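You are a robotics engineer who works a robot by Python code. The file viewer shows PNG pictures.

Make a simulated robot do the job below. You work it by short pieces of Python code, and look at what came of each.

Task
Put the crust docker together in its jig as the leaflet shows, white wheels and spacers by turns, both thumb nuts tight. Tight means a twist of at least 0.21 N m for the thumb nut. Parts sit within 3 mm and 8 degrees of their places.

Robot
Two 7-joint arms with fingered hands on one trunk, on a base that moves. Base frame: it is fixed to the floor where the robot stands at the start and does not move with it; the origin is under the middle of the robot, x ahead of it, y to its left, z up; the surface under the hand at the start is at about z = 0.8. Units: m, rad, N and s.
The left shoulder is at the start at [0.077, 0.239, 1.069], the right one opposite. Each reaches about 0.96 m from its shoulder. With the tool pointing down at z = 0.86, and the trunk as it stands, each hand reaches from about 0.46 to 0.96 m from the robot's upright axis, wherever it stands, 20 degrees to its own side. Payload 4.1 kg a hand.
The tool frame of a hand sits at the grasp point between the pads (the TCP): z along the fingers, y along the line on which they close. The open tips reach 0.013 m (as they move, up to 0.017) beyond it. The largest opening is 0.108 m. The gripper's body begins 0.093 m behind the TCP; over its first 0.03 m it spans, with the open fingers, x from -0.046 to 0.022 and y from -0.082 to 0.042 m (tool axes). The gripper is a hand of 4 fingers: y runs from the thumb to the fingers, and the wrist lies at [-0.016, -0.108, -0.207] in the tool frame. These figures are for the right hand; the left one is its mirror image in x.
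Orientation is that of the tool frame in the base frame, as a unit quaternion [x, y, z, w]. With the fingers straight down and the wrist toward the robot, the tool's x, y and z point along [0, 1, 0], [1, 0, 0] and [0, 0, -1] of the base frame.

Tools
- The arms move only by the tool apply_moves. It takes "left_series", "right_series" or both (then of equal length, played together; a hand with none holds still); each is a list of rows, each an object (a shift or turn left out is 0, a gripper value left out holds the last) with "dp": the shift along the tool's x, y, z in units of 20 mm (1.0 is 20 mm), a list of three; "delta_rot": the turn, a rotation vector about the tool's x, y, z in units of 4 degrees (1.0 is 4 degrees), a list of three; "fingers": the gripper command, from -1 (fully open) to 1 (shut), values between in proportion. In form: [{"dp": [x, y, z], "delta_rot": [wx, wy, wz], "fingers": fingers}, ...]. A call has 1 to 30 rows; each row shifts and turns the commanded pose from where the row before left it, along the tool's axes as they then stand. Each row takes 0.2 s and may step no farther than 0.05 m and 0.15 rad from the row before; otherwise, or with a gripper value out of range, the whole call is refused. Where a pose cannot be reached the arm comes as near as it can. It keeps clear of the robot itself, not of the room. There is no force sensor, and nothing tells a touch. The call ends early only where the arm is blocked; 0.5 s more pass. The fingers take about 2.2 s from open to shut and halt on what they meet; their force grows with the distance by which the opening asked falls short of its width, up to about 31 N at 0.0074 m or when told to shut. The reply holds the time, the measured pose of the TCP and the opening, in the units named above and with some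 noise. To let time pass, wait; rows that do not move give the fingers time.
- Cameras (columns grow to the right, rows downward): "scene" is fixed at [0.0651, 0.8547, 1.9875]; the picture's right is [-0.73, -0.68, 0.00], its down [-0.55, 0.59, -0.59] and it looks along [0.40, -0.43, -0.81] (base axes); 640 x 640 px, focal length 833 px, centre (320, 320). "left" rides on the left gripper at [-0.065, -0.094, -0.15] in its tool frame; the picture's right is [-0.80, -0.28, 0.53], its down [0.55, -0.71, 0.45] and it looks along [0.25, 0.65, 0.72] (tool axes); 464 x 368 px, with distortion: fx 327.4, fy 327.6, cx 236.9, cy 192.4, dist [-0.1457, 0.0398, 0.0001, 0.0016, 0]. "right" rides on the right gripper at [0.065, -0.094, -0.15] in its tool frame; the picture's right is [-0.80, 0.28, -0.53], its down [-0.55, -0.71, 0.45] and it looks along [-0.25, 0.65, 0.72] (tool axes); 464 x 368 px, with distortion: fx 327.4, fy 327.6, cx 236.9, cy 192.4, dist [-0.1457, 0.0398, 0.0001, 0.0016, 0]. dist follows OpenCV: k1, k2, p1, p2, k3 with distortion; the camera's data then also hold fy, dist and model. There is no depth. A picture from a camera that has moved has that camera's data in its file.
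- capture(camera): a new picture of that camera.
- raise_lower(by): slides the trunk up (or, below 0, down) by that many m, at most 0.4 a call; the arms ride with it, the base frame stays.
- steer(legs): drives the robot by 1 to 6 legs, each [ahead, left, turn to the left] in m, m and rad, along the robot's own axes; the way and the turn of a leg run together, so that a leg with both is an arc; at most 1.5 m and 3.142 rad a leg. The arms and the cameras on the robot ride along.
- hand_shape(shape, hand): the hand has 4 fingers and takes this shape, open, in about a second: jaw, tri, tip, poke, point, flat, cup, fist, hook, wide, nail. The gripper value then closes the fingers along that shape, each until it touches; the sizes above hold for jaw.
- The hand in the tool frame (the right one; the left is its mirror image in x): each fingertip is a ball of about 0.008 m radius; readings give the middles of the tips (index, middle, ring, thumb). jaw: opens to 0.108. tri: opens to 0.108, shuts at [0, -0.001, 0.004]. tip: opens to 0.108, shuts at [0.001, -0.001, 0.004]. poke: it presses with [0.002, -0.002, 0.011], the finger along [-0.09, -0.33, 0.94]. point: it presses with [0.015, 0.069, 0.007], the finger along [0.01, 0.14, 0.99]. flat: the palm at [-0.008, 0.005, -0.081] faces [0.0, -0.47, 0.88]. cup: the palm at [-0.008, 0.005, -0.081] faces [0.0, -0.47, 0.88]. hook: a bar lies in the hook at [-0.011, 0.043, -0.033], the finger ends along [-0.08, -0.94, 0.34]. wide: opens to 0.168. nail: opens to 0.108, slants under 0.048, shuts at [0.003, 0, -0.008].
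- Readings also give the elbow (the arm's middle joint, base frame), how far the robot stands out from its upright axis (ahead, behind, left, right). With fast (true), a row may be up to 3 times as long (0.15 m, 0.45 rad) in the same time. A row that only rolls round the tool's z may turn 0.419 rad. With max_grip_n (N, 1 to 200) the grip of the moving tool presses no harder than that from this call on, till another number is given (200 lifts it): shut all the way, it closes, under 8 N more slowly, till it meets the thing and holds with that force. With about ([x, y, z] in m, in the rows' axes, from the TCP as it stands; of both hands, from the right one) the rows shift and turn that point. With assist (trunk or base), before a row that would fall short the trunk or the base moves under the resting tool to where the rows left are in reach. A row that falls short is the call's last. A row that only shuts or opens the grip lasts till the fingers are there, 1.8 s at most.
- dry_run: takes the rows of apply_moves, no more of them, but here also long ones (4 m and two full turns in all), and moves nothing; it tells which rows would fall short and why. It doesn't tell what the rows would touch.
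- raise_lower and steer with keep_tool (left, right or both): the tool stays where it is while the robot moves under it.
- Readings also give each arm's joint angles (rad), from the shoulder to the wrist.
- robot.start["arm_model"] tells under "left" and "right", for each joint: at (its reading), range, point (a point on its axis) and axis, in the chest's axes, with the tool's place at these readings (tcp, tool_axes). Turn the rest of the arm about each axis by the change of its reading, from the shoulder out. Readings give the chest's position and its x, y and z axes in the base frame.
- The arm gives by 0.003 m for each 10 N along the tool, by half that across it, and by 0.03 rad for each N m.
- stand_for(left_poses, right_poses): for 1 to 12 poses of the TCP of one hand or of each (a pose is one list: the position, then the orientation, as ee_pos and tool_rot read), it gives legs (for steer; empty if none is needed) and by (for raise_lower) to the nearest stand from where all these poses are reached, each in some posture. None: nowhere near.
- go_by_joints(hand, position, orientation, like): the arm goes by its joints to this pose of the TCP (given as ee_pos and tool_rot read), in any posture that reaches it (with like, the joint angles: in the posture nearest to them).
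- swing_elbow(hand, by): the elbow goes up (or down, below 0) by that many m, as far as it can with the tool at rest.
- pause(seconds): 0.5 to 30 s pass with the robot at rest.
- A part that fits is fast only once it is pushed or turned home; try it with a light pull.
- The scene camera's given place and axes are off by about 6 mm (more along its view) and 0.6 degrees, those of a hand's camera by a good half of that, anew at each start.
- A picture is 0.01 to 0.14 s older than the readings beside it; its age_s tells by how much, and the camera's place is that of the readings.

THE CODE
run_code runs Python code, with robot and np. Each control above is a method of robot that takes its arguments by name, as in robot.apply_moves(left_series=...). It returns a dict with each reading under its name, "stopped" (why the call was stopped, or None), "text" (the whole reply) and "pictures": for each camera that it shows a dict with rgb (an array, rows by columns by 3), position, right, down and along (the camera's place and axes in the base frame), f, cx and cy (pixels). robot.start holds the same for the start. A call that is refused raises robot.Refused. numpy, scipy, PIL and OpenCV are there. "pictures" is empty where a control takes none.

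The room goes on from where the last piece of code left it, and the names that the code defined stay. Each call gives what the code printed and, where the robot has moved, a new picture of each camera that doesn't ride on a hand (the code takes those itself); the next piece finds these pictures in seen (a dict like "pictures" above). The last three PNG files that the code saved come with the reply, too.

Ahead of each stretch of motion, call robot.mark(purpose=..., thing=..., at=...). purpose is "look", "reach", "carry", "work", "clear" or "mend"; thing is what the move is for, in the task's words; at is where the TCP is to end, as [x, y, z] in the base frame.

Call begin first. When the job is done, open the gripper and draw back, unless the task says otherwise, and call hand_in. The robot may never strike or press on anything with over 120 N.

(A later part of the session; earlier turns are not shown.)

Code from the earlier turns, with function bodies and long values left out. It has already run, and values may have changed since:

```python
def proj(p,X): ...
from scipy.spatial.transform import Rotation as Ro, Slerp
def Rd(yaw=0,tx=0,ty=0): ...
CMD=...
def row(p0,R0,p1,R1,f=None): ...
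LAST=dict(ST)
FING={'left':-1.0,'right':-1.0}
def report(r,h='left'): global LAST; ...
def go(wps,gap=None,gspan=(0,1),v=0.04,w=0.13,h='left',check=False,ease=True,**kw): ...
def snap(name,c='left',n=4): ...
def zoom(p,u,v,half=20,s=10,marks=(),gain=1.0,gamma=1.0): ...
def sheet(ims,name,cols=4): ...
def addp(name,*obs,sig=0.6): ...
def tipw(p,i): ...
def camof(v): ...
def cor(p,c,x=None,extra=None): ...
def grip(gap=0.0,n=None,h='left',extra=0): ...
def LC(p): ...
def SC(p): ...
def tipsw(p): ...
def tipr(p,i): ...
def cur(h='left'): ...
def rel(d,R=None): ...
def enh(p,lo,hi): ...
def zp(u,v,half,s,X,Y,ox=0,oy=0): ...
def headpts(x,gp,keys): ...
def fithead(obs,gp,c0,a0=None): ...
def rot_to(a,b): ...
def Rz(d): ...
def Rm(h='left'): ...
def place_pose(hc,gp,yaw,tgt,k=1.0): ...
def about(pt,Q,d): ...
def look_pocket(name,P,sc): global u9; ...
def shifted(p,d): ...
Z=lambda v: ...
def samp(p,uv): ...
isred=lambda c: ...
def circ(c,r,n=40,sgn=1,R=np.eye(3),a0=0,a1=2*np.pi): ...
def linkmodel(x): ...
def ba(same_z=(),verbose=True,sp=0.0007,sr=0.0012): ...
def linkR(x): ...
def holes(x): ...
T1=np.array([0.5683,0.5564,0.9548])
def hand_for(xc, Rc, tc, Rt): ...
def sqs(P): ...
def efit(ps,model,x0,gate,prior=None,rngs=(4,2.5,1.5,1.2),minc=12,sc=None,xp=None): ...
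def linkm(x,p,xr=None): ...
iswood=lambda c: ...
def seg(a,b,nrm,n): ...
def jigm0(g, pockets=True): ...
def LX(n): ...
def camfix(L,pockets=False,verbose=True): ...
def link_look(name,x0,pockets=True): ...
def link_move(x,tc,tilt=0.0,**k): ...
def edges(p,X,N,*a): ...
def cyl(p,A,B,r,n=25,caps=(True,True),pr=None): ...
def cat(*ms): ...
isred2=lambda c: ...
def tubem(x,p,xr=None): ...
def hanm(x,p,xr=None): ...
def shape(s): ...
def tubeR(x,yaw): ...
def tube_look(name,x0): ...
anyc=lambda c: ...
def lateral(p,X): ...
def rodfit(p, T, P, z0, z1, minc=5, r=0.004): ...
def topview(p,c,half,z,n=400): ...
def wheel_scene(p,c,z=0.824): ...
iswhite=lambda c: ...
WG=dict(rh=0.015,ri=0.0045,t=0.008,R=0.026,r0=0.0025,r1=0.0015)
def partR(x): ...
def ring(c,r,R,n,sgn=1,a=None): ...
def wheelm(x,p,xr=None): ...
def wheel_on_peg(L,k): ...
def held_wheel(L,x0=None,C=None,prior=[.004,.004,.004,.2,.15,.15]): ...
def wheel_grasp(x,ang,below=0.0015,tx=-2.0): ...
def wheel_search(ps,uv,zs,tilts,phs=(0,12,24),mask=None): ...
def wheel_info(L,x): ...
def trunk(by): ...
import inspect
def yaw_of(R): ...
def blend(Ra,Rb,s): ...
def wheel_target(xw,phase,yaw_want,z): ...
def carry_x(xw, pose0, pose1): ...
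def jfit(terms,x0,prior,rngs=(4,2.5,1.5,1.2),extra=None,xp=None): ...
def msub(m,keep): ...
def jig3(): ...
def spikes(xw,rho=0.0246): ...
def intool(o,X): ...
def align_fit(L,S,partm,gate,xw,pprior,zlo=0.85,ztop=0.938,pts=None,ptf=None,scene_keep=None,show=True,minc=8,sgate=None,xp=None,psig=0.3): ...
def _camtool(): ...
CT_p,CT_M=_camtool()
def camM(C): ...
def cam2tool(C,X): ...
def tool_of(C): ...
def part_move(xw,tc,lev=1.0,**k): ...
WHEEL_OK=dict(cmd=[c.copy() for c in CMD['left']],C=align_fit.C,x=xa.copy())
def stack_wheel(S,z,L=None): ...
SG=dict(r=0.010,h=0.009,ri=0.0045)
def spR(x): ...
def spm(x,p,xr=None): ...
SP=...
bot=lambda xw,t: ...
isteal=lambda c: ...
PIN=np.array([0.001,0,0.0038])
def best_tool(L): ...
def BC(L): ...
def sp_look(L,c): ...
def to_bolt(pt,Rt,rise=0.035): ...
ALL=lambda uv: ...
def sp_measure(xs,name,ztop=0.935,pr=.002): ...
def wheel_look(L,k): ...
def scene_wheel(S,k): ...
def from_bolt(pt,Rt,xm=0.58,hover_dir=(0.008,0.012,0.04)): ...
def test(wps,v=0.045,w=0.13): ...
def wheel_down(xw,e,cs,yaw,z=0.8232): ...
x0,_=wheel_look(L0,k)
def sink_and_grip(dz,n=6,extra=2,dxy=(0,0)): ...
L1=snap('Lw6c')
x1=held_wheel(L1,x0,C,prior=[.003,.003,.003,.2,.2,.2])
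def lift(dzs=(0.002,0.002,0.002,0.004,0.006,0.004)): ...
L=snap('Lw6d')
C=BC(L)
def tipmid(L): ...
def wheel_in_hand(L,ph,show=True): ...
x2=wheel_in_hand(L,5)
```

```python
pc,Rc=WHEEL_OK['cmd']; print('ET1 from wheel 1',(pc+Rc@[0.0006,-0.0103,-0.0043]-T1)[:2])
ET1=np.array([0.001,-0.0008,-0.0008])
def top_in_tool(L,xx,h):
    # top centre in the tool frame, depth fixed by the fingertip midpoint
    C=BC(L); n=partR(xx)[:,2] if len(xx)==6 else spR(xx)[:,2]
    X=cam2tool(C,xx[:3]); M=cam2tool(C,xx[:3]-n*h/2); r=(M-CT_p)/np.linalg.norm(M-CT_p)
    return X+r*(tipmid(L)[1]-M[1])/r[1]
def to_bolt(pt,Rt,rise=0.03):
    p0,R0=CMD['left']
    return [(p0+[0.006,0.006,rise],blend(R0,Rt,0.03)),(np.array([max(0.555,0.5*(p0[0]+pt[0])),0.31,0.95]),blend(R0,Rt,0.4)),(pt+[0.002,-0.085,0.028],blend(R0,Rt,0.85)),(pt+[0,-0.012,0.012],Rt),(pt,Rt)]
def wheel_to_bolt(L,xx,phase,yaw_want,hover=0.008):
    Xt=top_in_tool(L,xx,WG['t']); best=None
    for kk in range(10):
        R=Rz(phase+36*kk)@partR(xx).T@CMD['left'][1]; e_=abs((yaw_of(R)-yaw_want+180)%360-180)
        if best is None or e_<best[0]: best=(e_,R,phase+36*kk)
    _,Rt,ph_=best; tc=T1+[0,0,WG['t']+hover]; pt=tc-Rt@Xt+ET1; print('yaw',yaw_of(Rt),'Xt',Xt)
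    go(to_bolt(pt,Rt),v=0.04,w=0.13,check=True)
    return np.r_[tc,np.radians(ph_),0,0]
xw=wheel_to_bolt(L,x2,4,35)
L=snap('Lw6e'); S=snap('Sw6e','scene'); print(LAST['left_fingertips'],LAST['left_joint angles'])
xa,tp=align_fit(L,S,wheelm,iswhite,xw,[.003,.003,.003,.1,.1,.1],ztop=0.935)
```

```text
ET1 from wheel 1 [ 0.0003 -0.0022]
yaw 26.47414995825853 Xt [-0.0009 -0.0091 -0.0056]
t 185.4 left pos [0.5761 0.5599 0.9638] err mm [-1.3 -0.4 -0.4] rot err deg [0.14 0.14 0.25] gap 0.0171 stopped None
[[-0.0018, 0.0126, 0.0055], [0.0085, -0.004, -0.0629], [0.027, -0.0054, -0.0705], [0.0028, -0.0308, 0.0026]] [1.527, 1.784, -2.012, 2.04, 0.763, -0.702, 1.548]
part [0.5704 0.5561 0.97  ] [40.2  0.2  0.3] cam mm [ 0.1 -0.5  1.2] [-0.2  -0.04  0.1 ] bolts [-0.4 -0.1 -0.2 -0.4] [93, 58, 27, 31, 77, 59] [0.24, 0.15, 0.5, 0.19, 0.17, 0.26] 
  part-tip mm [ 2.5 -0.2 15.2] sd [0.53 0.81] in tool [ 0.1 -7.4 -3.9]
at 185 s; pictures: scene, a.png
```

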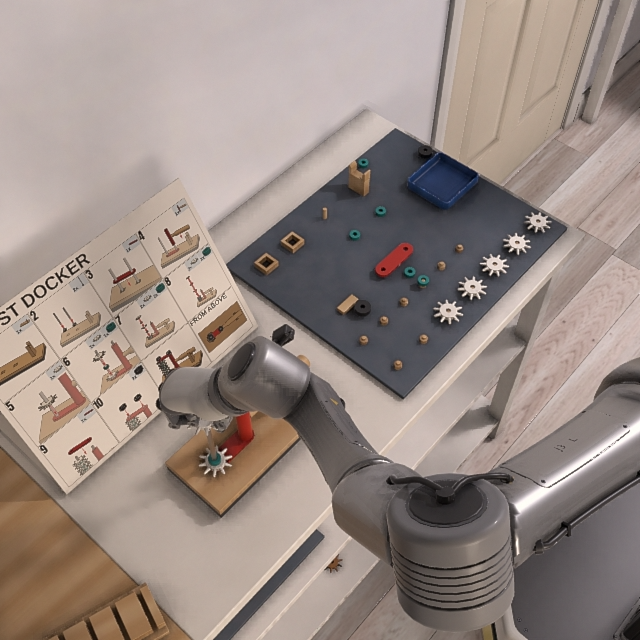

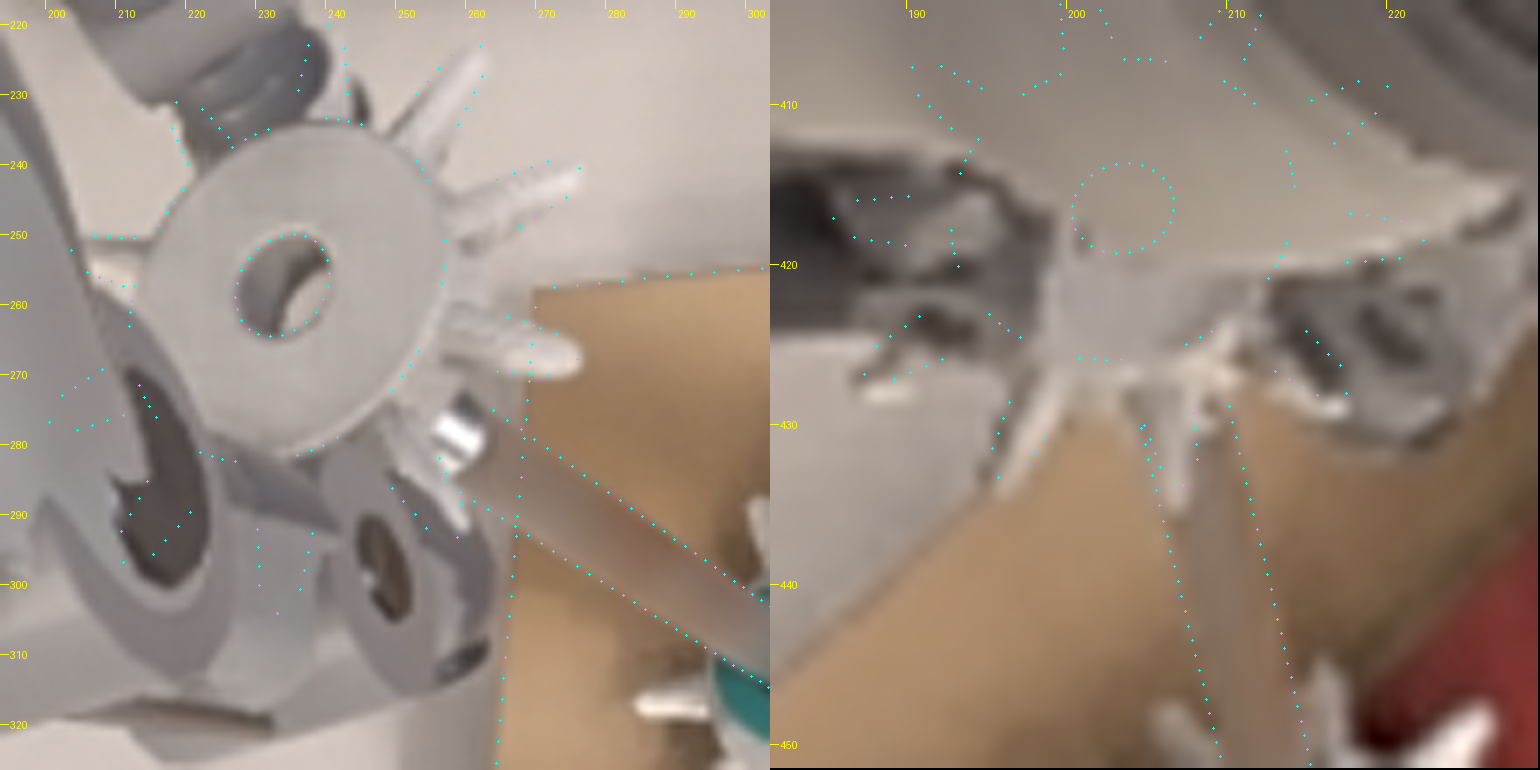

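```python
xb,tp=align_fit(L,S,wheelm,iswhite,xa,[.003,.003,.003,.1,.1,.1],ztop=0.935,pts=[(195.9,433.3),(206.9,434.5)],ptf=spikes,show=False)
x3=part_move(xb,tp+[0,0,WG['t']+0.002],lev=0.5,v=0.005)
L=snap('Lw6f'); S=snap('Sw6f','scene'); D=SC(S)
xa,tp=align_fit(L,S,wheelm,iswhite,x3,[.001,.001,.001,.1,.1,.1],ztop=0.93)
def show_spikes(S,xw):
    uv=proj(SC(S),spikes(xw)); print(uv[np.argsort(-uv[:,1])[:4]].round(1).tolist())
    sheet([zoom(S,205,432,16,25,gamma=.7,marks=list(uv)),zoom(S,205,432,16,25,gamma=1.5,gain=1.3)],'b.png')
show_spikes(S,xa)
```

```text
part [0.5705 0.5571 0.9682] [40.1  0.4 -0.7] cam mm [-0.3 -0.3  0.7] [-0.19 -0.24  0.12] bolts [-0.8  0.1 -0.8 -0.3] [93, 57, 30, 31, 77, 60] [0.22, 0.16, 0.48, 0.19, 0.2, 0.25] [-0.1  0.2 -0.2 -0.5]
  part-tip mm [ 2.9  0.5 13.4] sd [0.25 0.34] in tool [ 0.6 -6.7 -2.7]
t 186.3 left pos [0.574  0.5589 0.9607] err mm [-0.5 -0.9  0.6] rot err deg [ 0.35 -0.2   0.25] gap 0.0171 stopped None
part [0.5675 0.5561 0.9641] [40.2  0.1 -0.4] cam mm [ 0.9 -0.1  1.4] [-0.17 -0.14  0.19] bolts [-0.7 -0.1  0.5  0.2] [87, 59, 35, 27, 75, 60] [0.22, 0.15, 0.56, 0.25, 0.25, 0.29] 
  part-tip mm [-0.1 -0.2  9.3] sd [0.39 0.57] in tool [ 0.3 -7.2 -3.4]
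[[209.1, 436.2], [198.2, 435.7], [218.6, 430.9], [190.3, 429.7]]
at 186 s; pictures: scene, a.png, b.png
```

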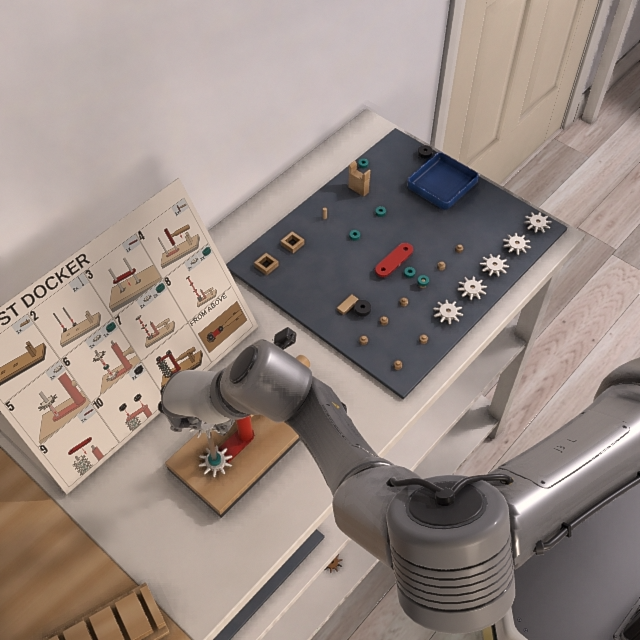

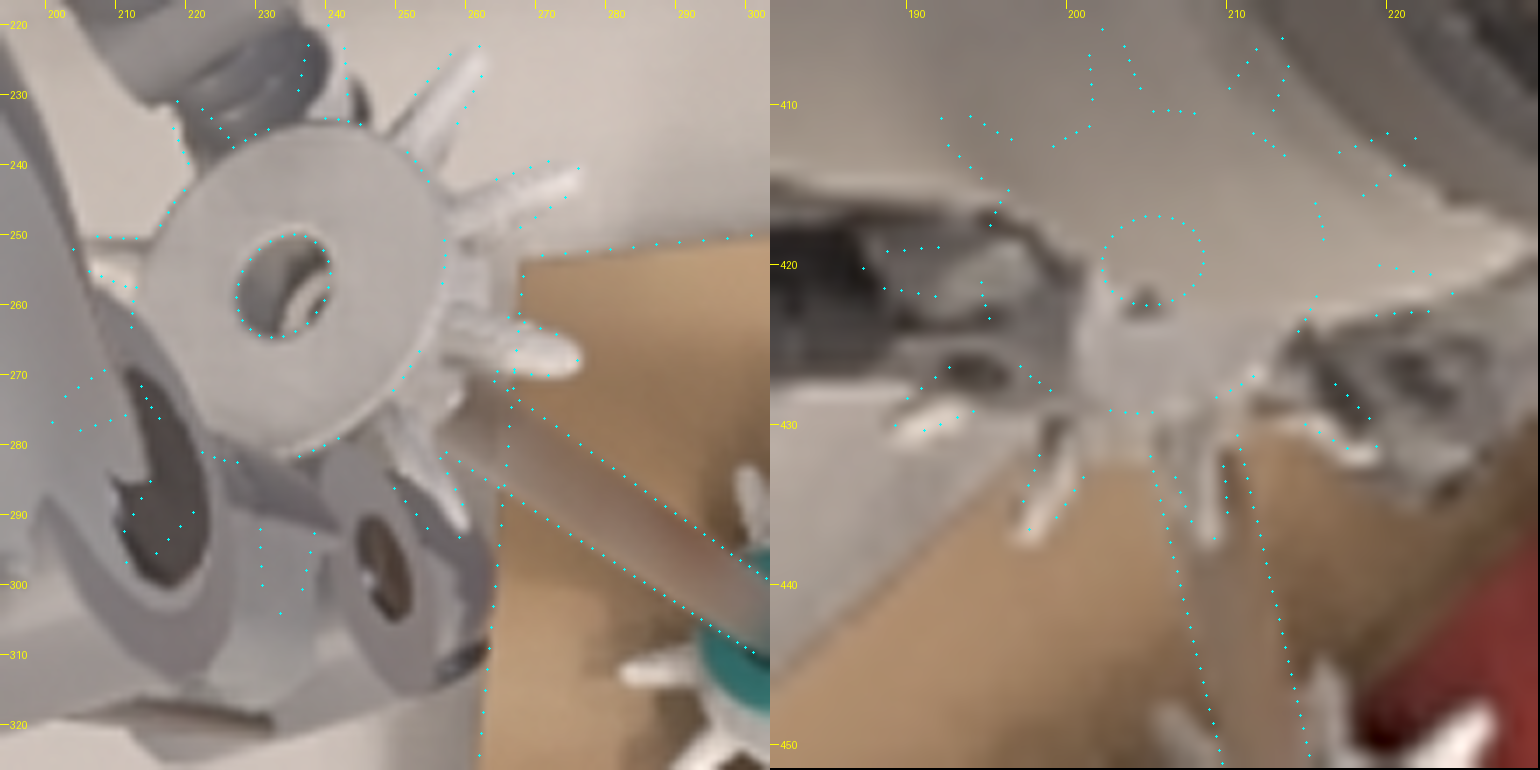

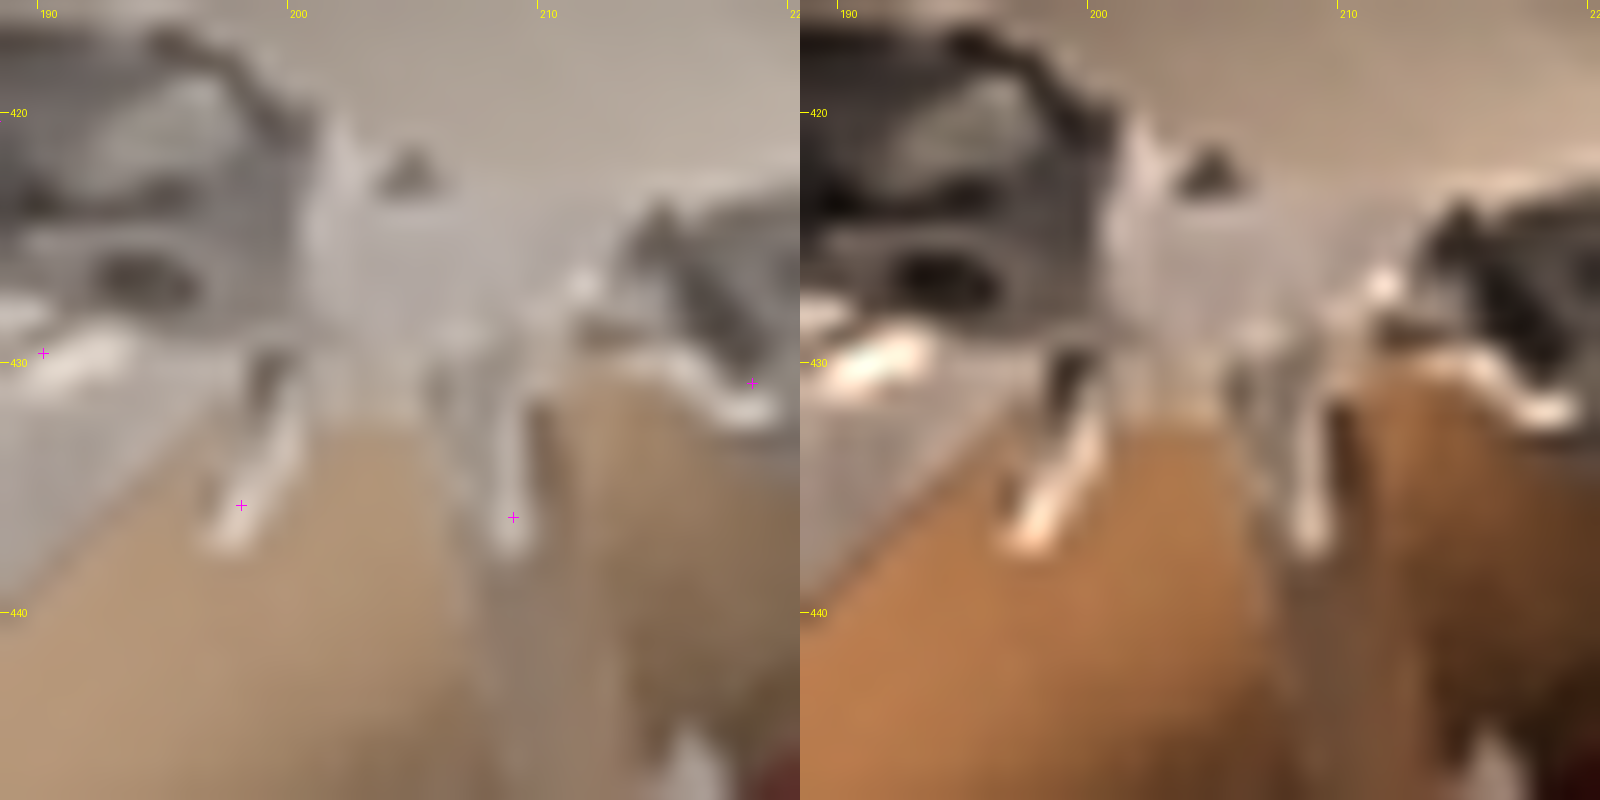

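```python
src=inspect.getsource(align_fit)
src=src.replace("xp=None,psig=0.3):","xp=None,psig=0.3,ymid=None):").replace("    x0=np.r_[xw,np.zeros(10)]\n","""    if ymid is not None:
        ex0=ex; yy=tipmid(L)[1]+ymid
        ex=lambda x:np.r_[ex0(x) if ex0 else [],(cam2tool(camf(x),x[:3]-(partR(x[:6]) if n==6 else spR(x[:5]))[:,2]*0.004)[1]-yy)/0.0001]
    x0=np.r_[xw,np.zeros(10)]
""")
exec(src); ALIGN_SRC=src
xc,tp=align_fit(L,S,wheelm,iswhite,xa,[.002,.002,.002,.1,.1,.1],ztop=0.93,ymid=0.0023,show=False)
xb,tp=align_fit(L,S,wheelm,iswhite,xa,[.002,.002,.002,.1,.1,.1],ztop=0.93,pts=[(197.8,436.5),(208.9,436.9)],ptf=spikes,show=False)
d=tp-xb[:3]; d[2]=0; print(d); assert np.linalg.norm(d)<0.0015
go([rel(d+[0,0,-0.0005]),rel(d+[0,0,-0.014])],v=0.004)
L=snap('Lw6g'); S=snap('Sw6g','scene')
x4=xb.copy(); x4[:3]+=d+[0,0,-0.014]
xa,tp=align_fit(L,S,wheelm,iswhite,x4,[.002,.002,.002,.1,.1,.1],ztop=0.92,ymid=0.0023)
```

```text
part [0.5677 0.5564 0.9635] [40.2  0.1 -0.6] cam mm [ 0.8 -0.2  1.6] [-0.14 -0.14  0.2 ] bolts [-0.7 -0.1  0.5  0. ] [93, 59, 35, 27, 75, 60] [0.24, 0.15, 0.52, 0.28, 0.25, 0.28] [-0.1]
  part-tip mm [0.1 0.2 8.7] sd [0.36 0.58] in tool [ 0.7 -6.7 -2.6]
part [0.5677 0.5567 0.9631] [40.  -0.9 -0.8] cam mm [0.8 0.  1.3] [-0.17 -0.21  0.2 ] bolts [-0.9 -0.   0.3  0.2] [91, 59, 37, 27, 75, 60] [0.29, 0.14, 0.59, 0.26, 0.25, 0.26] [ 0.1 -0.1 -0.1 -0. ]
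  part-tip mm [0.3 0.3 8.3] sd [0.26 0.34] in tool [ 0.7 -6.7 -2.5]
[-0.0003 -0.0003  0.    ]
t 187.6 left pos [0.5733 0.5588 0.9455] err mm [-0.9 -0.7 -0.6] rot err deg [ 0.35 -0.2   0.25] gap 0.0171 stopped None
part [0.568  0.5564 0.9498] [40.3  0.9  0.3] cam mm [ 1.  -0.8  1. ] [-0.2  -0.14  0.18] bolts [-0.9 -0.4 -0.4 -0.3] [85, 56, 27, 30, 60, 56] [0.27, 0.15, 0.64, 0.13, 0.25, 0.32] [-0.]
  part-tip mm [ 0.6  0.4 -5. ] sd [0.38 0.6 ] in tool [ 0.6 -6.6 -2.7]
at 188 s; pictures: scene, a.png
```

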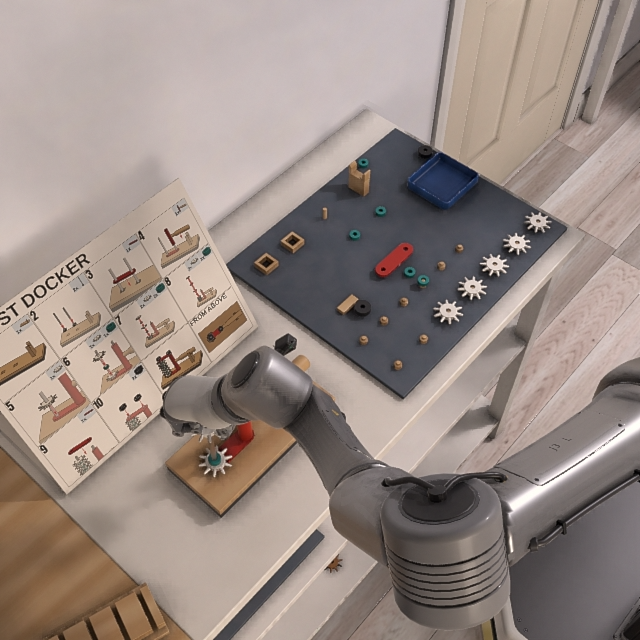

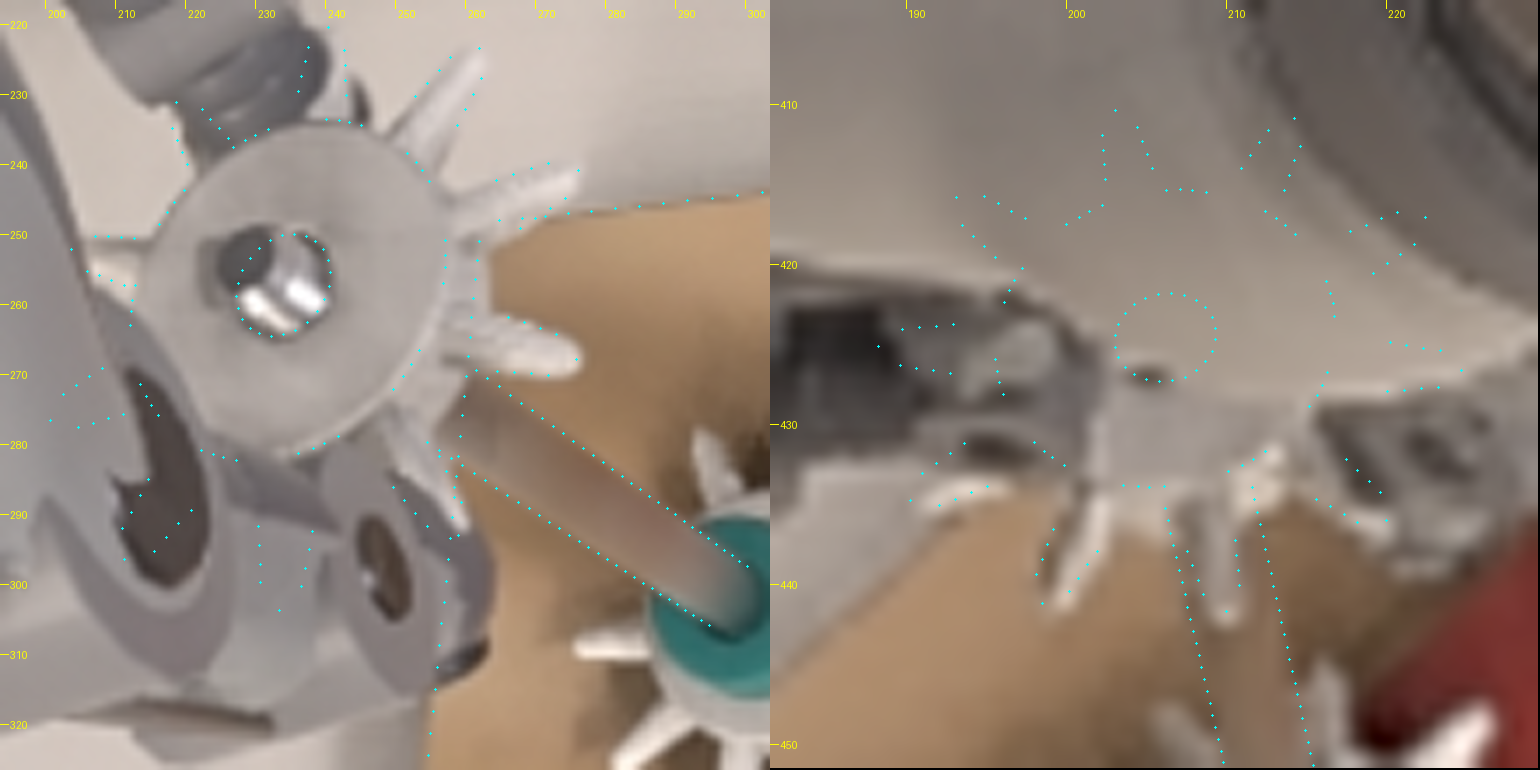

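```python
def down_and_open(dz,gap,thing):
    if dz>0: go([rel([0,0,-dz])],v=0.008)
    robot.mark(purpose='clear',thing=thing,at=list(CMD['left'][0]+[0,0,0.05]))
    grip(gap,n=30)
down_and_open(0.014,0.078,'white wheel 2')
S=snap('Sw6h','scene'); L=snap('Lw6h'); stack_wheel(S,0.8545)
sheet([zoom(S,212,445,40,10,gamma=.8),zoom(L,280,270,100,4,gamma=.8)],'a.png')
for yaw in(45,60,-45,-60):
    Rg=Rd(yaw,-3,20); pg=np.r_[SP[4][:2],0.8232]-Rg@PIN
    print(yaw,test(from_bolt(pg+[0,0,0.02],Rg)+[(pg,Rg)]))
```

```text
t 188.5 left pos [0.5725 0.5586 0.9317] err mm [-1.7 -0.9 -0.4] rot err deg [ 0.41 -0.1   0.35] gap 0.0171 stopped None
t 189.6 left pos [0.5723 0.5585 0.9321] err mm [-1.9 -1.   0. ] rot err deg [ 0.51 -0.16  0.35] gap 0.0785 stopped None
  tips [[0.0003, 0.0466, 0.0044], [0.0093, -0.0037, -0.051], [0.0267, -0.0086, -0.0603], [0.0049, -0.0484, 0.0029]]
stack wheel [0.5677 0.5561 0.8545] 6.9 (0.23, [133])
45 (17, 'every row is in reach')
60 (17, 'every row is in reach')
-45 (17, 'every row is in reach')
-60 (18, 'every row is in reach')
at 190 s; pictures: scene, a.png
```

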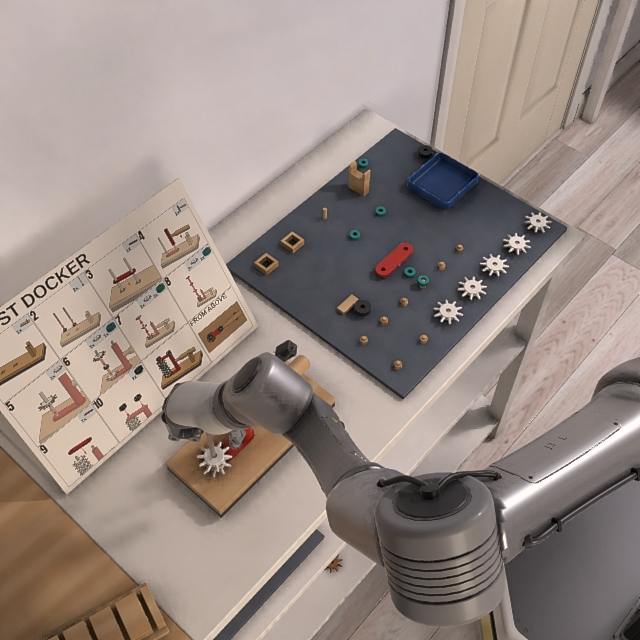

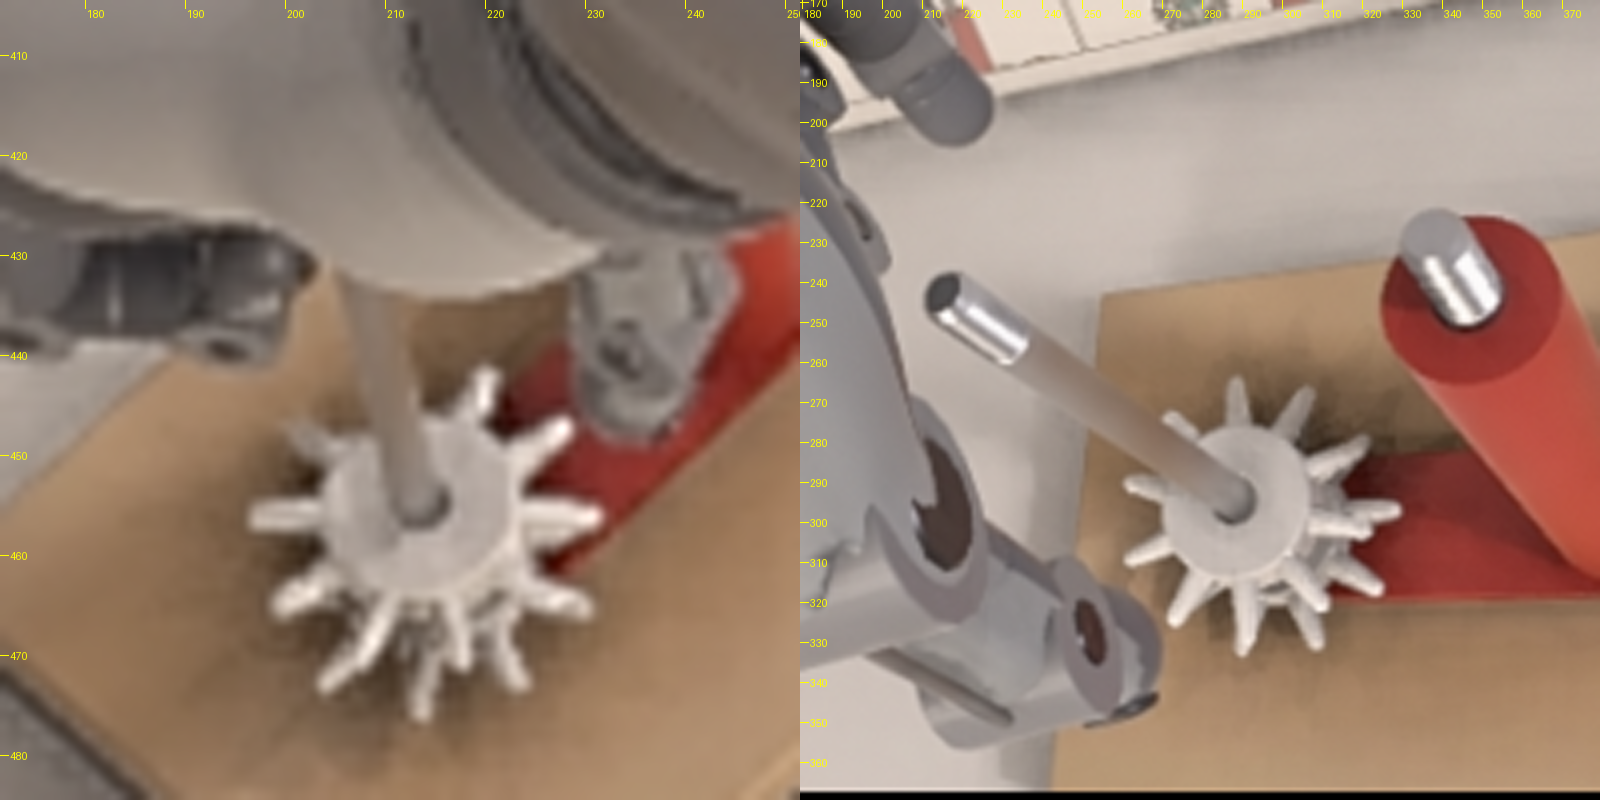

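```python
def sp_reach(k,yaw,thing,zc,lean=20,tx=-3,gap=0.034,hov=0.02,**kw):
    global Rg
    robot.mark(purpose='reach',thing=thing,at=[SP[k][0],SP[k][1],zc+0.003])
    Rg=Rd(yaw,tx,lean); pg=np.r_[SP[k][:2],zc]-Rg@PIN
    go(from_bolt(pg+[0,0,hov],Rg,**kw),gap=gap,gspan=(0.3,0.9),v=0.045,w=0.13,check=True)
    L=snap('Lsp%da'%k); xs,e=sp_look(L,SP[k]); C=BC(L); print(LAST['left_joint angles'],LAST['left_fingertips'])
    sheet([zoom(L,250,260,70,7,gamma=.8,marks=[proj(C,spm(xs,C)[0])])],'a.png')
    return xs,e
def sp_grab(k,xs,e,zc,thing,n=6):
    c=0.6*xs[:2]+0.4*SP[k][:2]; assert np.linalg.norm(xs[:2]-SP[k][:2])<0.004 and efit.n[0]>40
    pg=np.r_[c,zc]-Rg@(PIN+[0,-0.0008,0])+np.r_[e[:2],0]
    go([(pg+[0,0,0.008],Rg),(pg,Rg)],v=0.008)
    grip(0.0,n=n,extra=1)
    robot.mark(purpose='carry',thing=thing,at=[0.568,0.556,0.96])
    lift((0.003,0.005,0.006,0.003))
    return sp_in_hand('Lsp%db'%k)
def sp_in_hand(name):
    L=snap(name); C=BC(L); p,R=best_tool(L); out=[]; edges.inner=True
    for dz in(0.002,0.005):
        for dx in(-0.002,0.002):
            x0=np.r_[p+R@(tipmid(L)+[dx,0,0])+[0,0,dz],0,0]
            xx=efit([C],spm,x0,isteal,prior=[.003,.003,.003,.2,.2],rngs=(5,3,2,1.2),minc=8); out.append((sum(efit.n)/(efit.rms+.12),xx,efit.rms,efit.n))
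    out.sort(key=lambda a:-a[0]); _,xx,rms,n=out[0]
    print('held',xx[:3],np.degrees(xx[3:]).round(1),rms,n,'top in tool',(cam2tool(C,xx[:3])*1e3).round(1),'by tips',(top_in_tool(L,xx,SG['h'])*1e3).round(1),'tipmid',(tipmid(L)*1e3).round(1))
    sheet([zoom(L,235,255,40,10,gamma=.8,marks=[proj(C,spm(xx,C)[0])])],'b.png')
    return L,xx
xs,e=sp_reach(4,45,'spacer 2',0.8232)
L,xs=sp_grab(4,xs,e,0.8232,'spacer 2')
```

```text
t 193.8 left pos [0.565  0.0539 0.8457] err mm [ 2.  -1.9 -0.7] rot err deg [ 0.15 -0.28  0.31] gap 0.0309 stopped None
spacer [0.5602 0.0583 0.827 ] 0.3 [67] cmd-best [-1.4  1.2  0.8]
[1.623, 0.374, -1.859, 1.822, 1.347, -1.744, 2.466] [[0.0, 0.0245, 0.0043], [0.0093, -0.0037, -0.051], [0.0267, -0.0086, -0.0603], [0.002, -0.0251, 0.0025]]
t 194.9 left pos [0.5627 0.0571 0.8262] err mm [ 1.3 -1.  -0.3] rot err deg [ 0.15 -0.28  0.31] gap 0.0309 stopped None
t 196.2 left pos [0.5627 0.0573 0.8264] err mm [ 1.3 -0.8 -0.1] rot err deg [ 0.11 -0.39  0.3 ] gap 0.0144 stopped None
  tips [[-0.0002, 0.0143, 0.0042], [0.0089, -0.0038, -0.0552], [0.0266, -0.0072, -0.0632], [-0.0007, -0.017, 0.0029]]
t 197.3 left pos [0.5621 0.0572 0.8436] err mm [ 0.7 -0.9  0.1] rot err deg [-0.01 -0.33  0.22] gap 0.0154 stopped None
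  tips [-0.0002, 0.0143, 0.0042] [-0.0007, -0.017, 0.0029]
held [0.5604 0.0574 0.8443] [-5.3 -0.7] 0.16 [47] top in tool [ 1.1 -1.3 -0.7] by tips [ 1.3 -0.9 -0. ] tipmid [-0.4 -1.4  3.6]
at 197 s; pictures: scene, a.png, b.png
```

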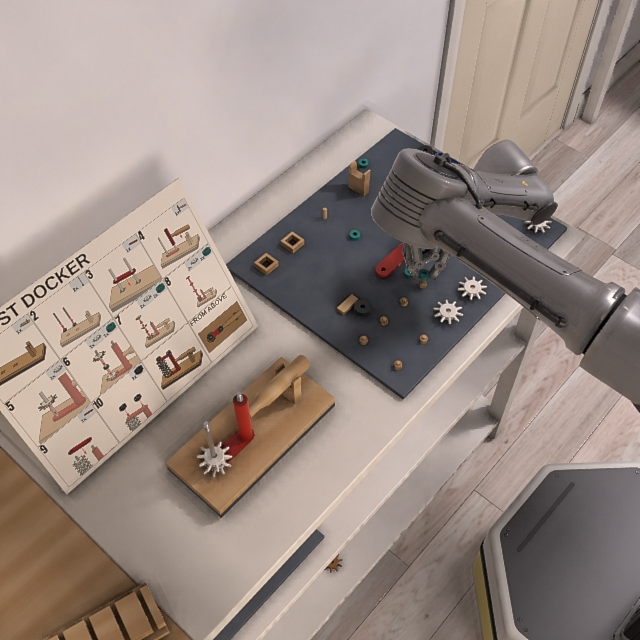

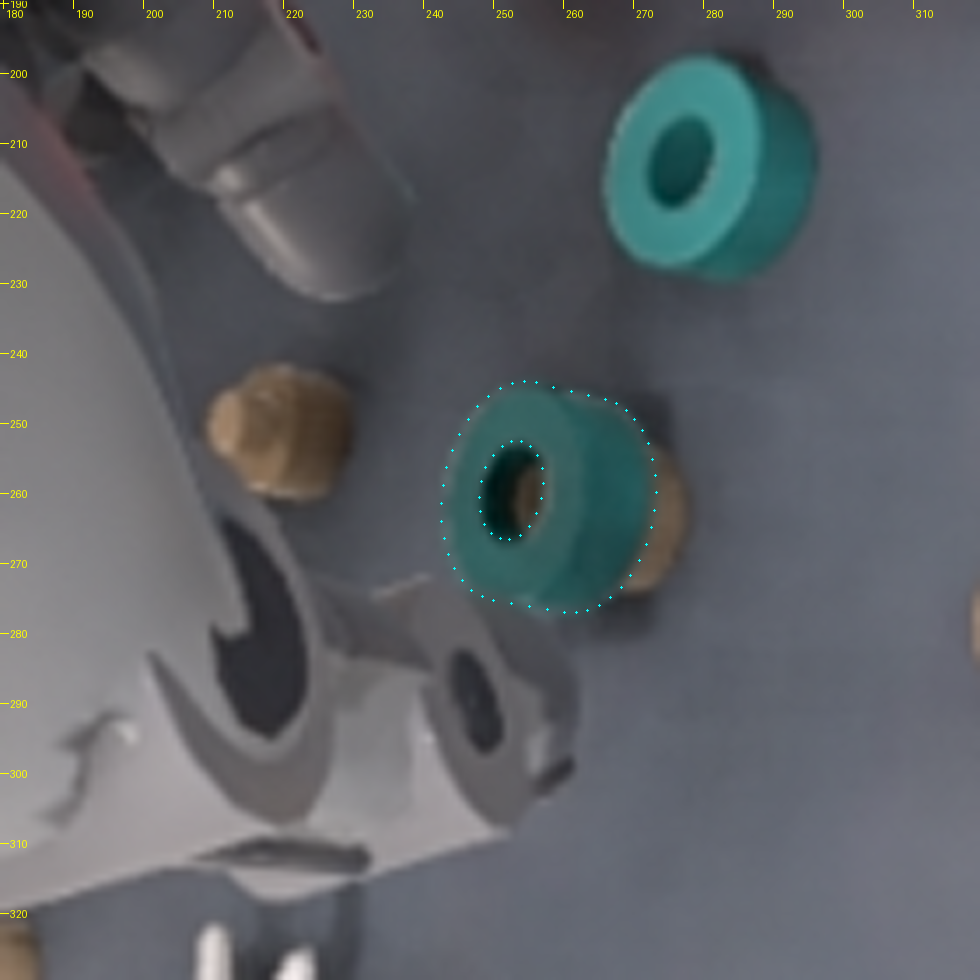

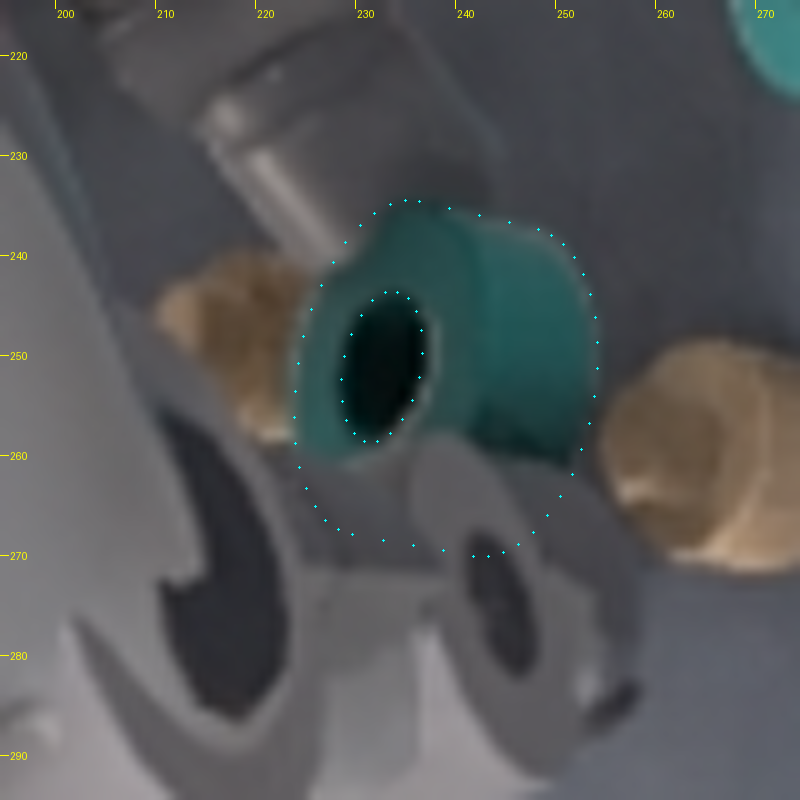

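```python
ET1=np.array([0.0003,-0.001,-0.0005])
def sp_to_bolt(L,xx,yaw=37,hover=0.007,lev=0.6,**kw):
    Xt=top_in_tool(L,xx,SG['h']); R=Ro.from_rotvec(-np.r_[xx[3:],0]*lev).as_matrix()@CMD['left'][1]; Rt=Rz(yaw-yaw_of(R))@R
    tc=T1+[0,0,SG['h']+hover]; pt=tc-Rt@Xt+ET1
    go(to_bolt(pt,Rt,**kw),v=0.04,w=0.13,check=True); return np.r_[tc,0,0]
ZLO=0.87
def sp_measure(xs,name,ztop=0.935,pr=.002,show=True):
    L=snap('L'+name); S=snap('S'+name,'scene')
    return align_fit(L,S,spm,isteal,xs,[pr,pr,pr,.1,.1],zlo=ZLO,ztop=ztop,scene_keep=ALL,ymid=0.0022,show=show)
xs=sp_to_bolt(L,xs)
xa,tp=sp_measure(xs,'sp4c',pr=.003,show=False)
assert np.linalg.norm((xa[:3]-tp)[:2])<0.004
xs=part_move(xa,tp+[0,0,SG['h']+0.0018],lev=0.7,v=0.005)
xa,tp=sp_measure(xs,'sp4d')
```

```text
t 201.3 left pos [0.5697 0.553  0.9685] err mm [-0.4 -2.  -0.9] rot err deg [-0.14  0.2   0.44] gap 0.012 stopped None
part [0.569  0.5559 0.9695] [0.3 2.1] cam mm [-0.  -2.7  1.9] [-0.04 -0.19  0.07] bolts [ 0.5 -0.1  0.  -0.5] [42, 60, 35, 31, 71, 59, 47] [0.24, 0.26, 0.62, 0.34, 0.15, 0.2, 0.38] [-0.2]
  part-tip mm [ 0.1 -0.4 14.7] sd [0.2  0.35] in tool [3.1 1.9 3.8]
t 201.9 left pos [0.5677 0.5533 0.9644] err mm [-2.3 -2.1 -0.8] rot err deg [ 0.13  0.16 -0.05] gap 0.012 stopped None
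part [0.5681 0.5563 0.9656] [0.1 2. ] cam mm [ 0.3 -2.4  3.1] [-0.14 -0.25  0.05] bolts [ 0.3  0.1 -0.2 -1.5] [44, 60, 20, 35, 67, 60, 56] [0.2, 0.2, 0.54, 0.12, 0.17, 0.18, 0.39] [-0.2]
  part-tip mm [-0.5 -0.2 10.8] sd [0.2  0.35] in tool [3.  1.9 3.7]
at 202 s; pictures: scene, a.png
```

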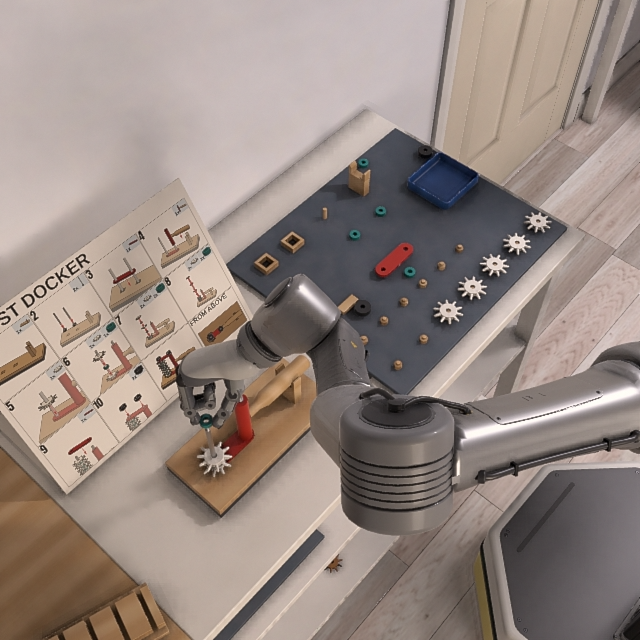

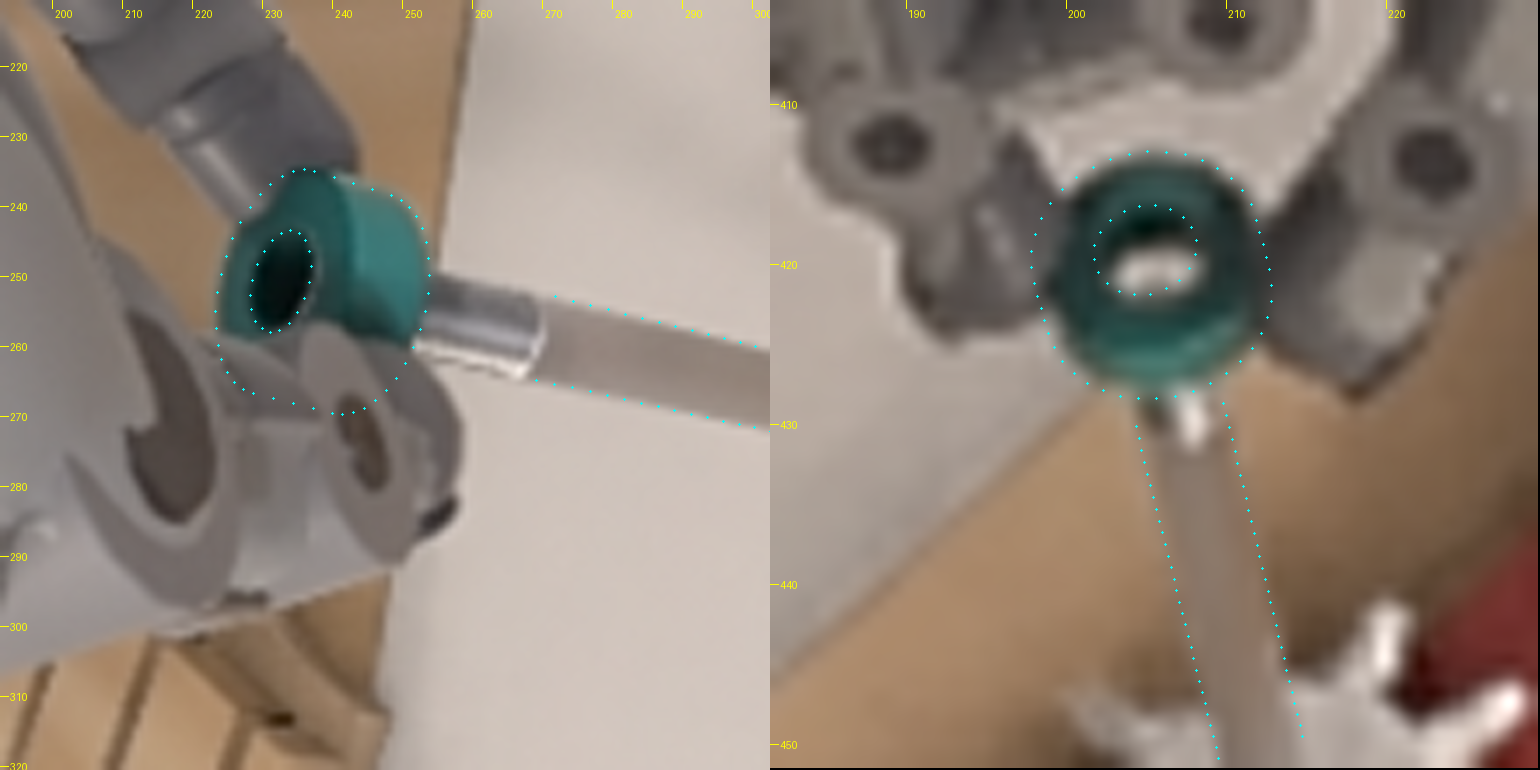

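```python
def thread(xa,tp,depth):
    d=tp-xa[:3]; d[2]=0; assert np.linalg.norm(d)<0.0015,d
    p0,R0=CMD['left']; rows=[]; steps=[d+[0,0,-0.0007],[0,0,-0.002],[0,0,-0.003],[0,0,-0.004]]; left=depth-0.0097; n=int(np.ceil(left/0.006)); steps+=[[0,0,-left/n]]*n
    for s in steps: p=p0+np.array(s); rows.append(row(p0,R0,p,R0,None)); p0=p
    r=robot.apply_moves(left_series=rows); CMD['left']=[p0,R0]; report(r); print('  tips',r['left_fingertips'][0],r['left_fingertips'][3])
    y=xa.copy(); y[:3]+=d+[0,0,-depth]; return y
xs=thread(xa,tp,0.019)
xa,tp=sp_measure(xs,'sp4e',0.92)
```

```text
t 203.3 left pos [0.5696 0.5531 0.9457] err mm [-0.9 -2.5 -0.5] rot err deg [ 0.13  0.16 -0.05] gap 0.012 stopped None
  tips [-0.0017, 0.0143, 0.0052] [0.0001, -0.0156, 0.003]
part [0.5691 0.5557 0.9471] [2.4 1.9] cam mm [-0.5 -2.8  1.6] [-0.26 -0.15  0.05] bolts [ 0.6 -0.1 -0.4 -0.9] [29, 51, 25, 35, 64, 60, 27] [0.24, 0.17, 0.55, 0.33, 0.16, 0.22, 0.22] [-0.1]
  part-tip mm [ 0.2 -0.6 -7.7] sd [0.22 0.39] in tool [2.8 1.9 3.2]
at 203 s; pictures: scene, a.png
```

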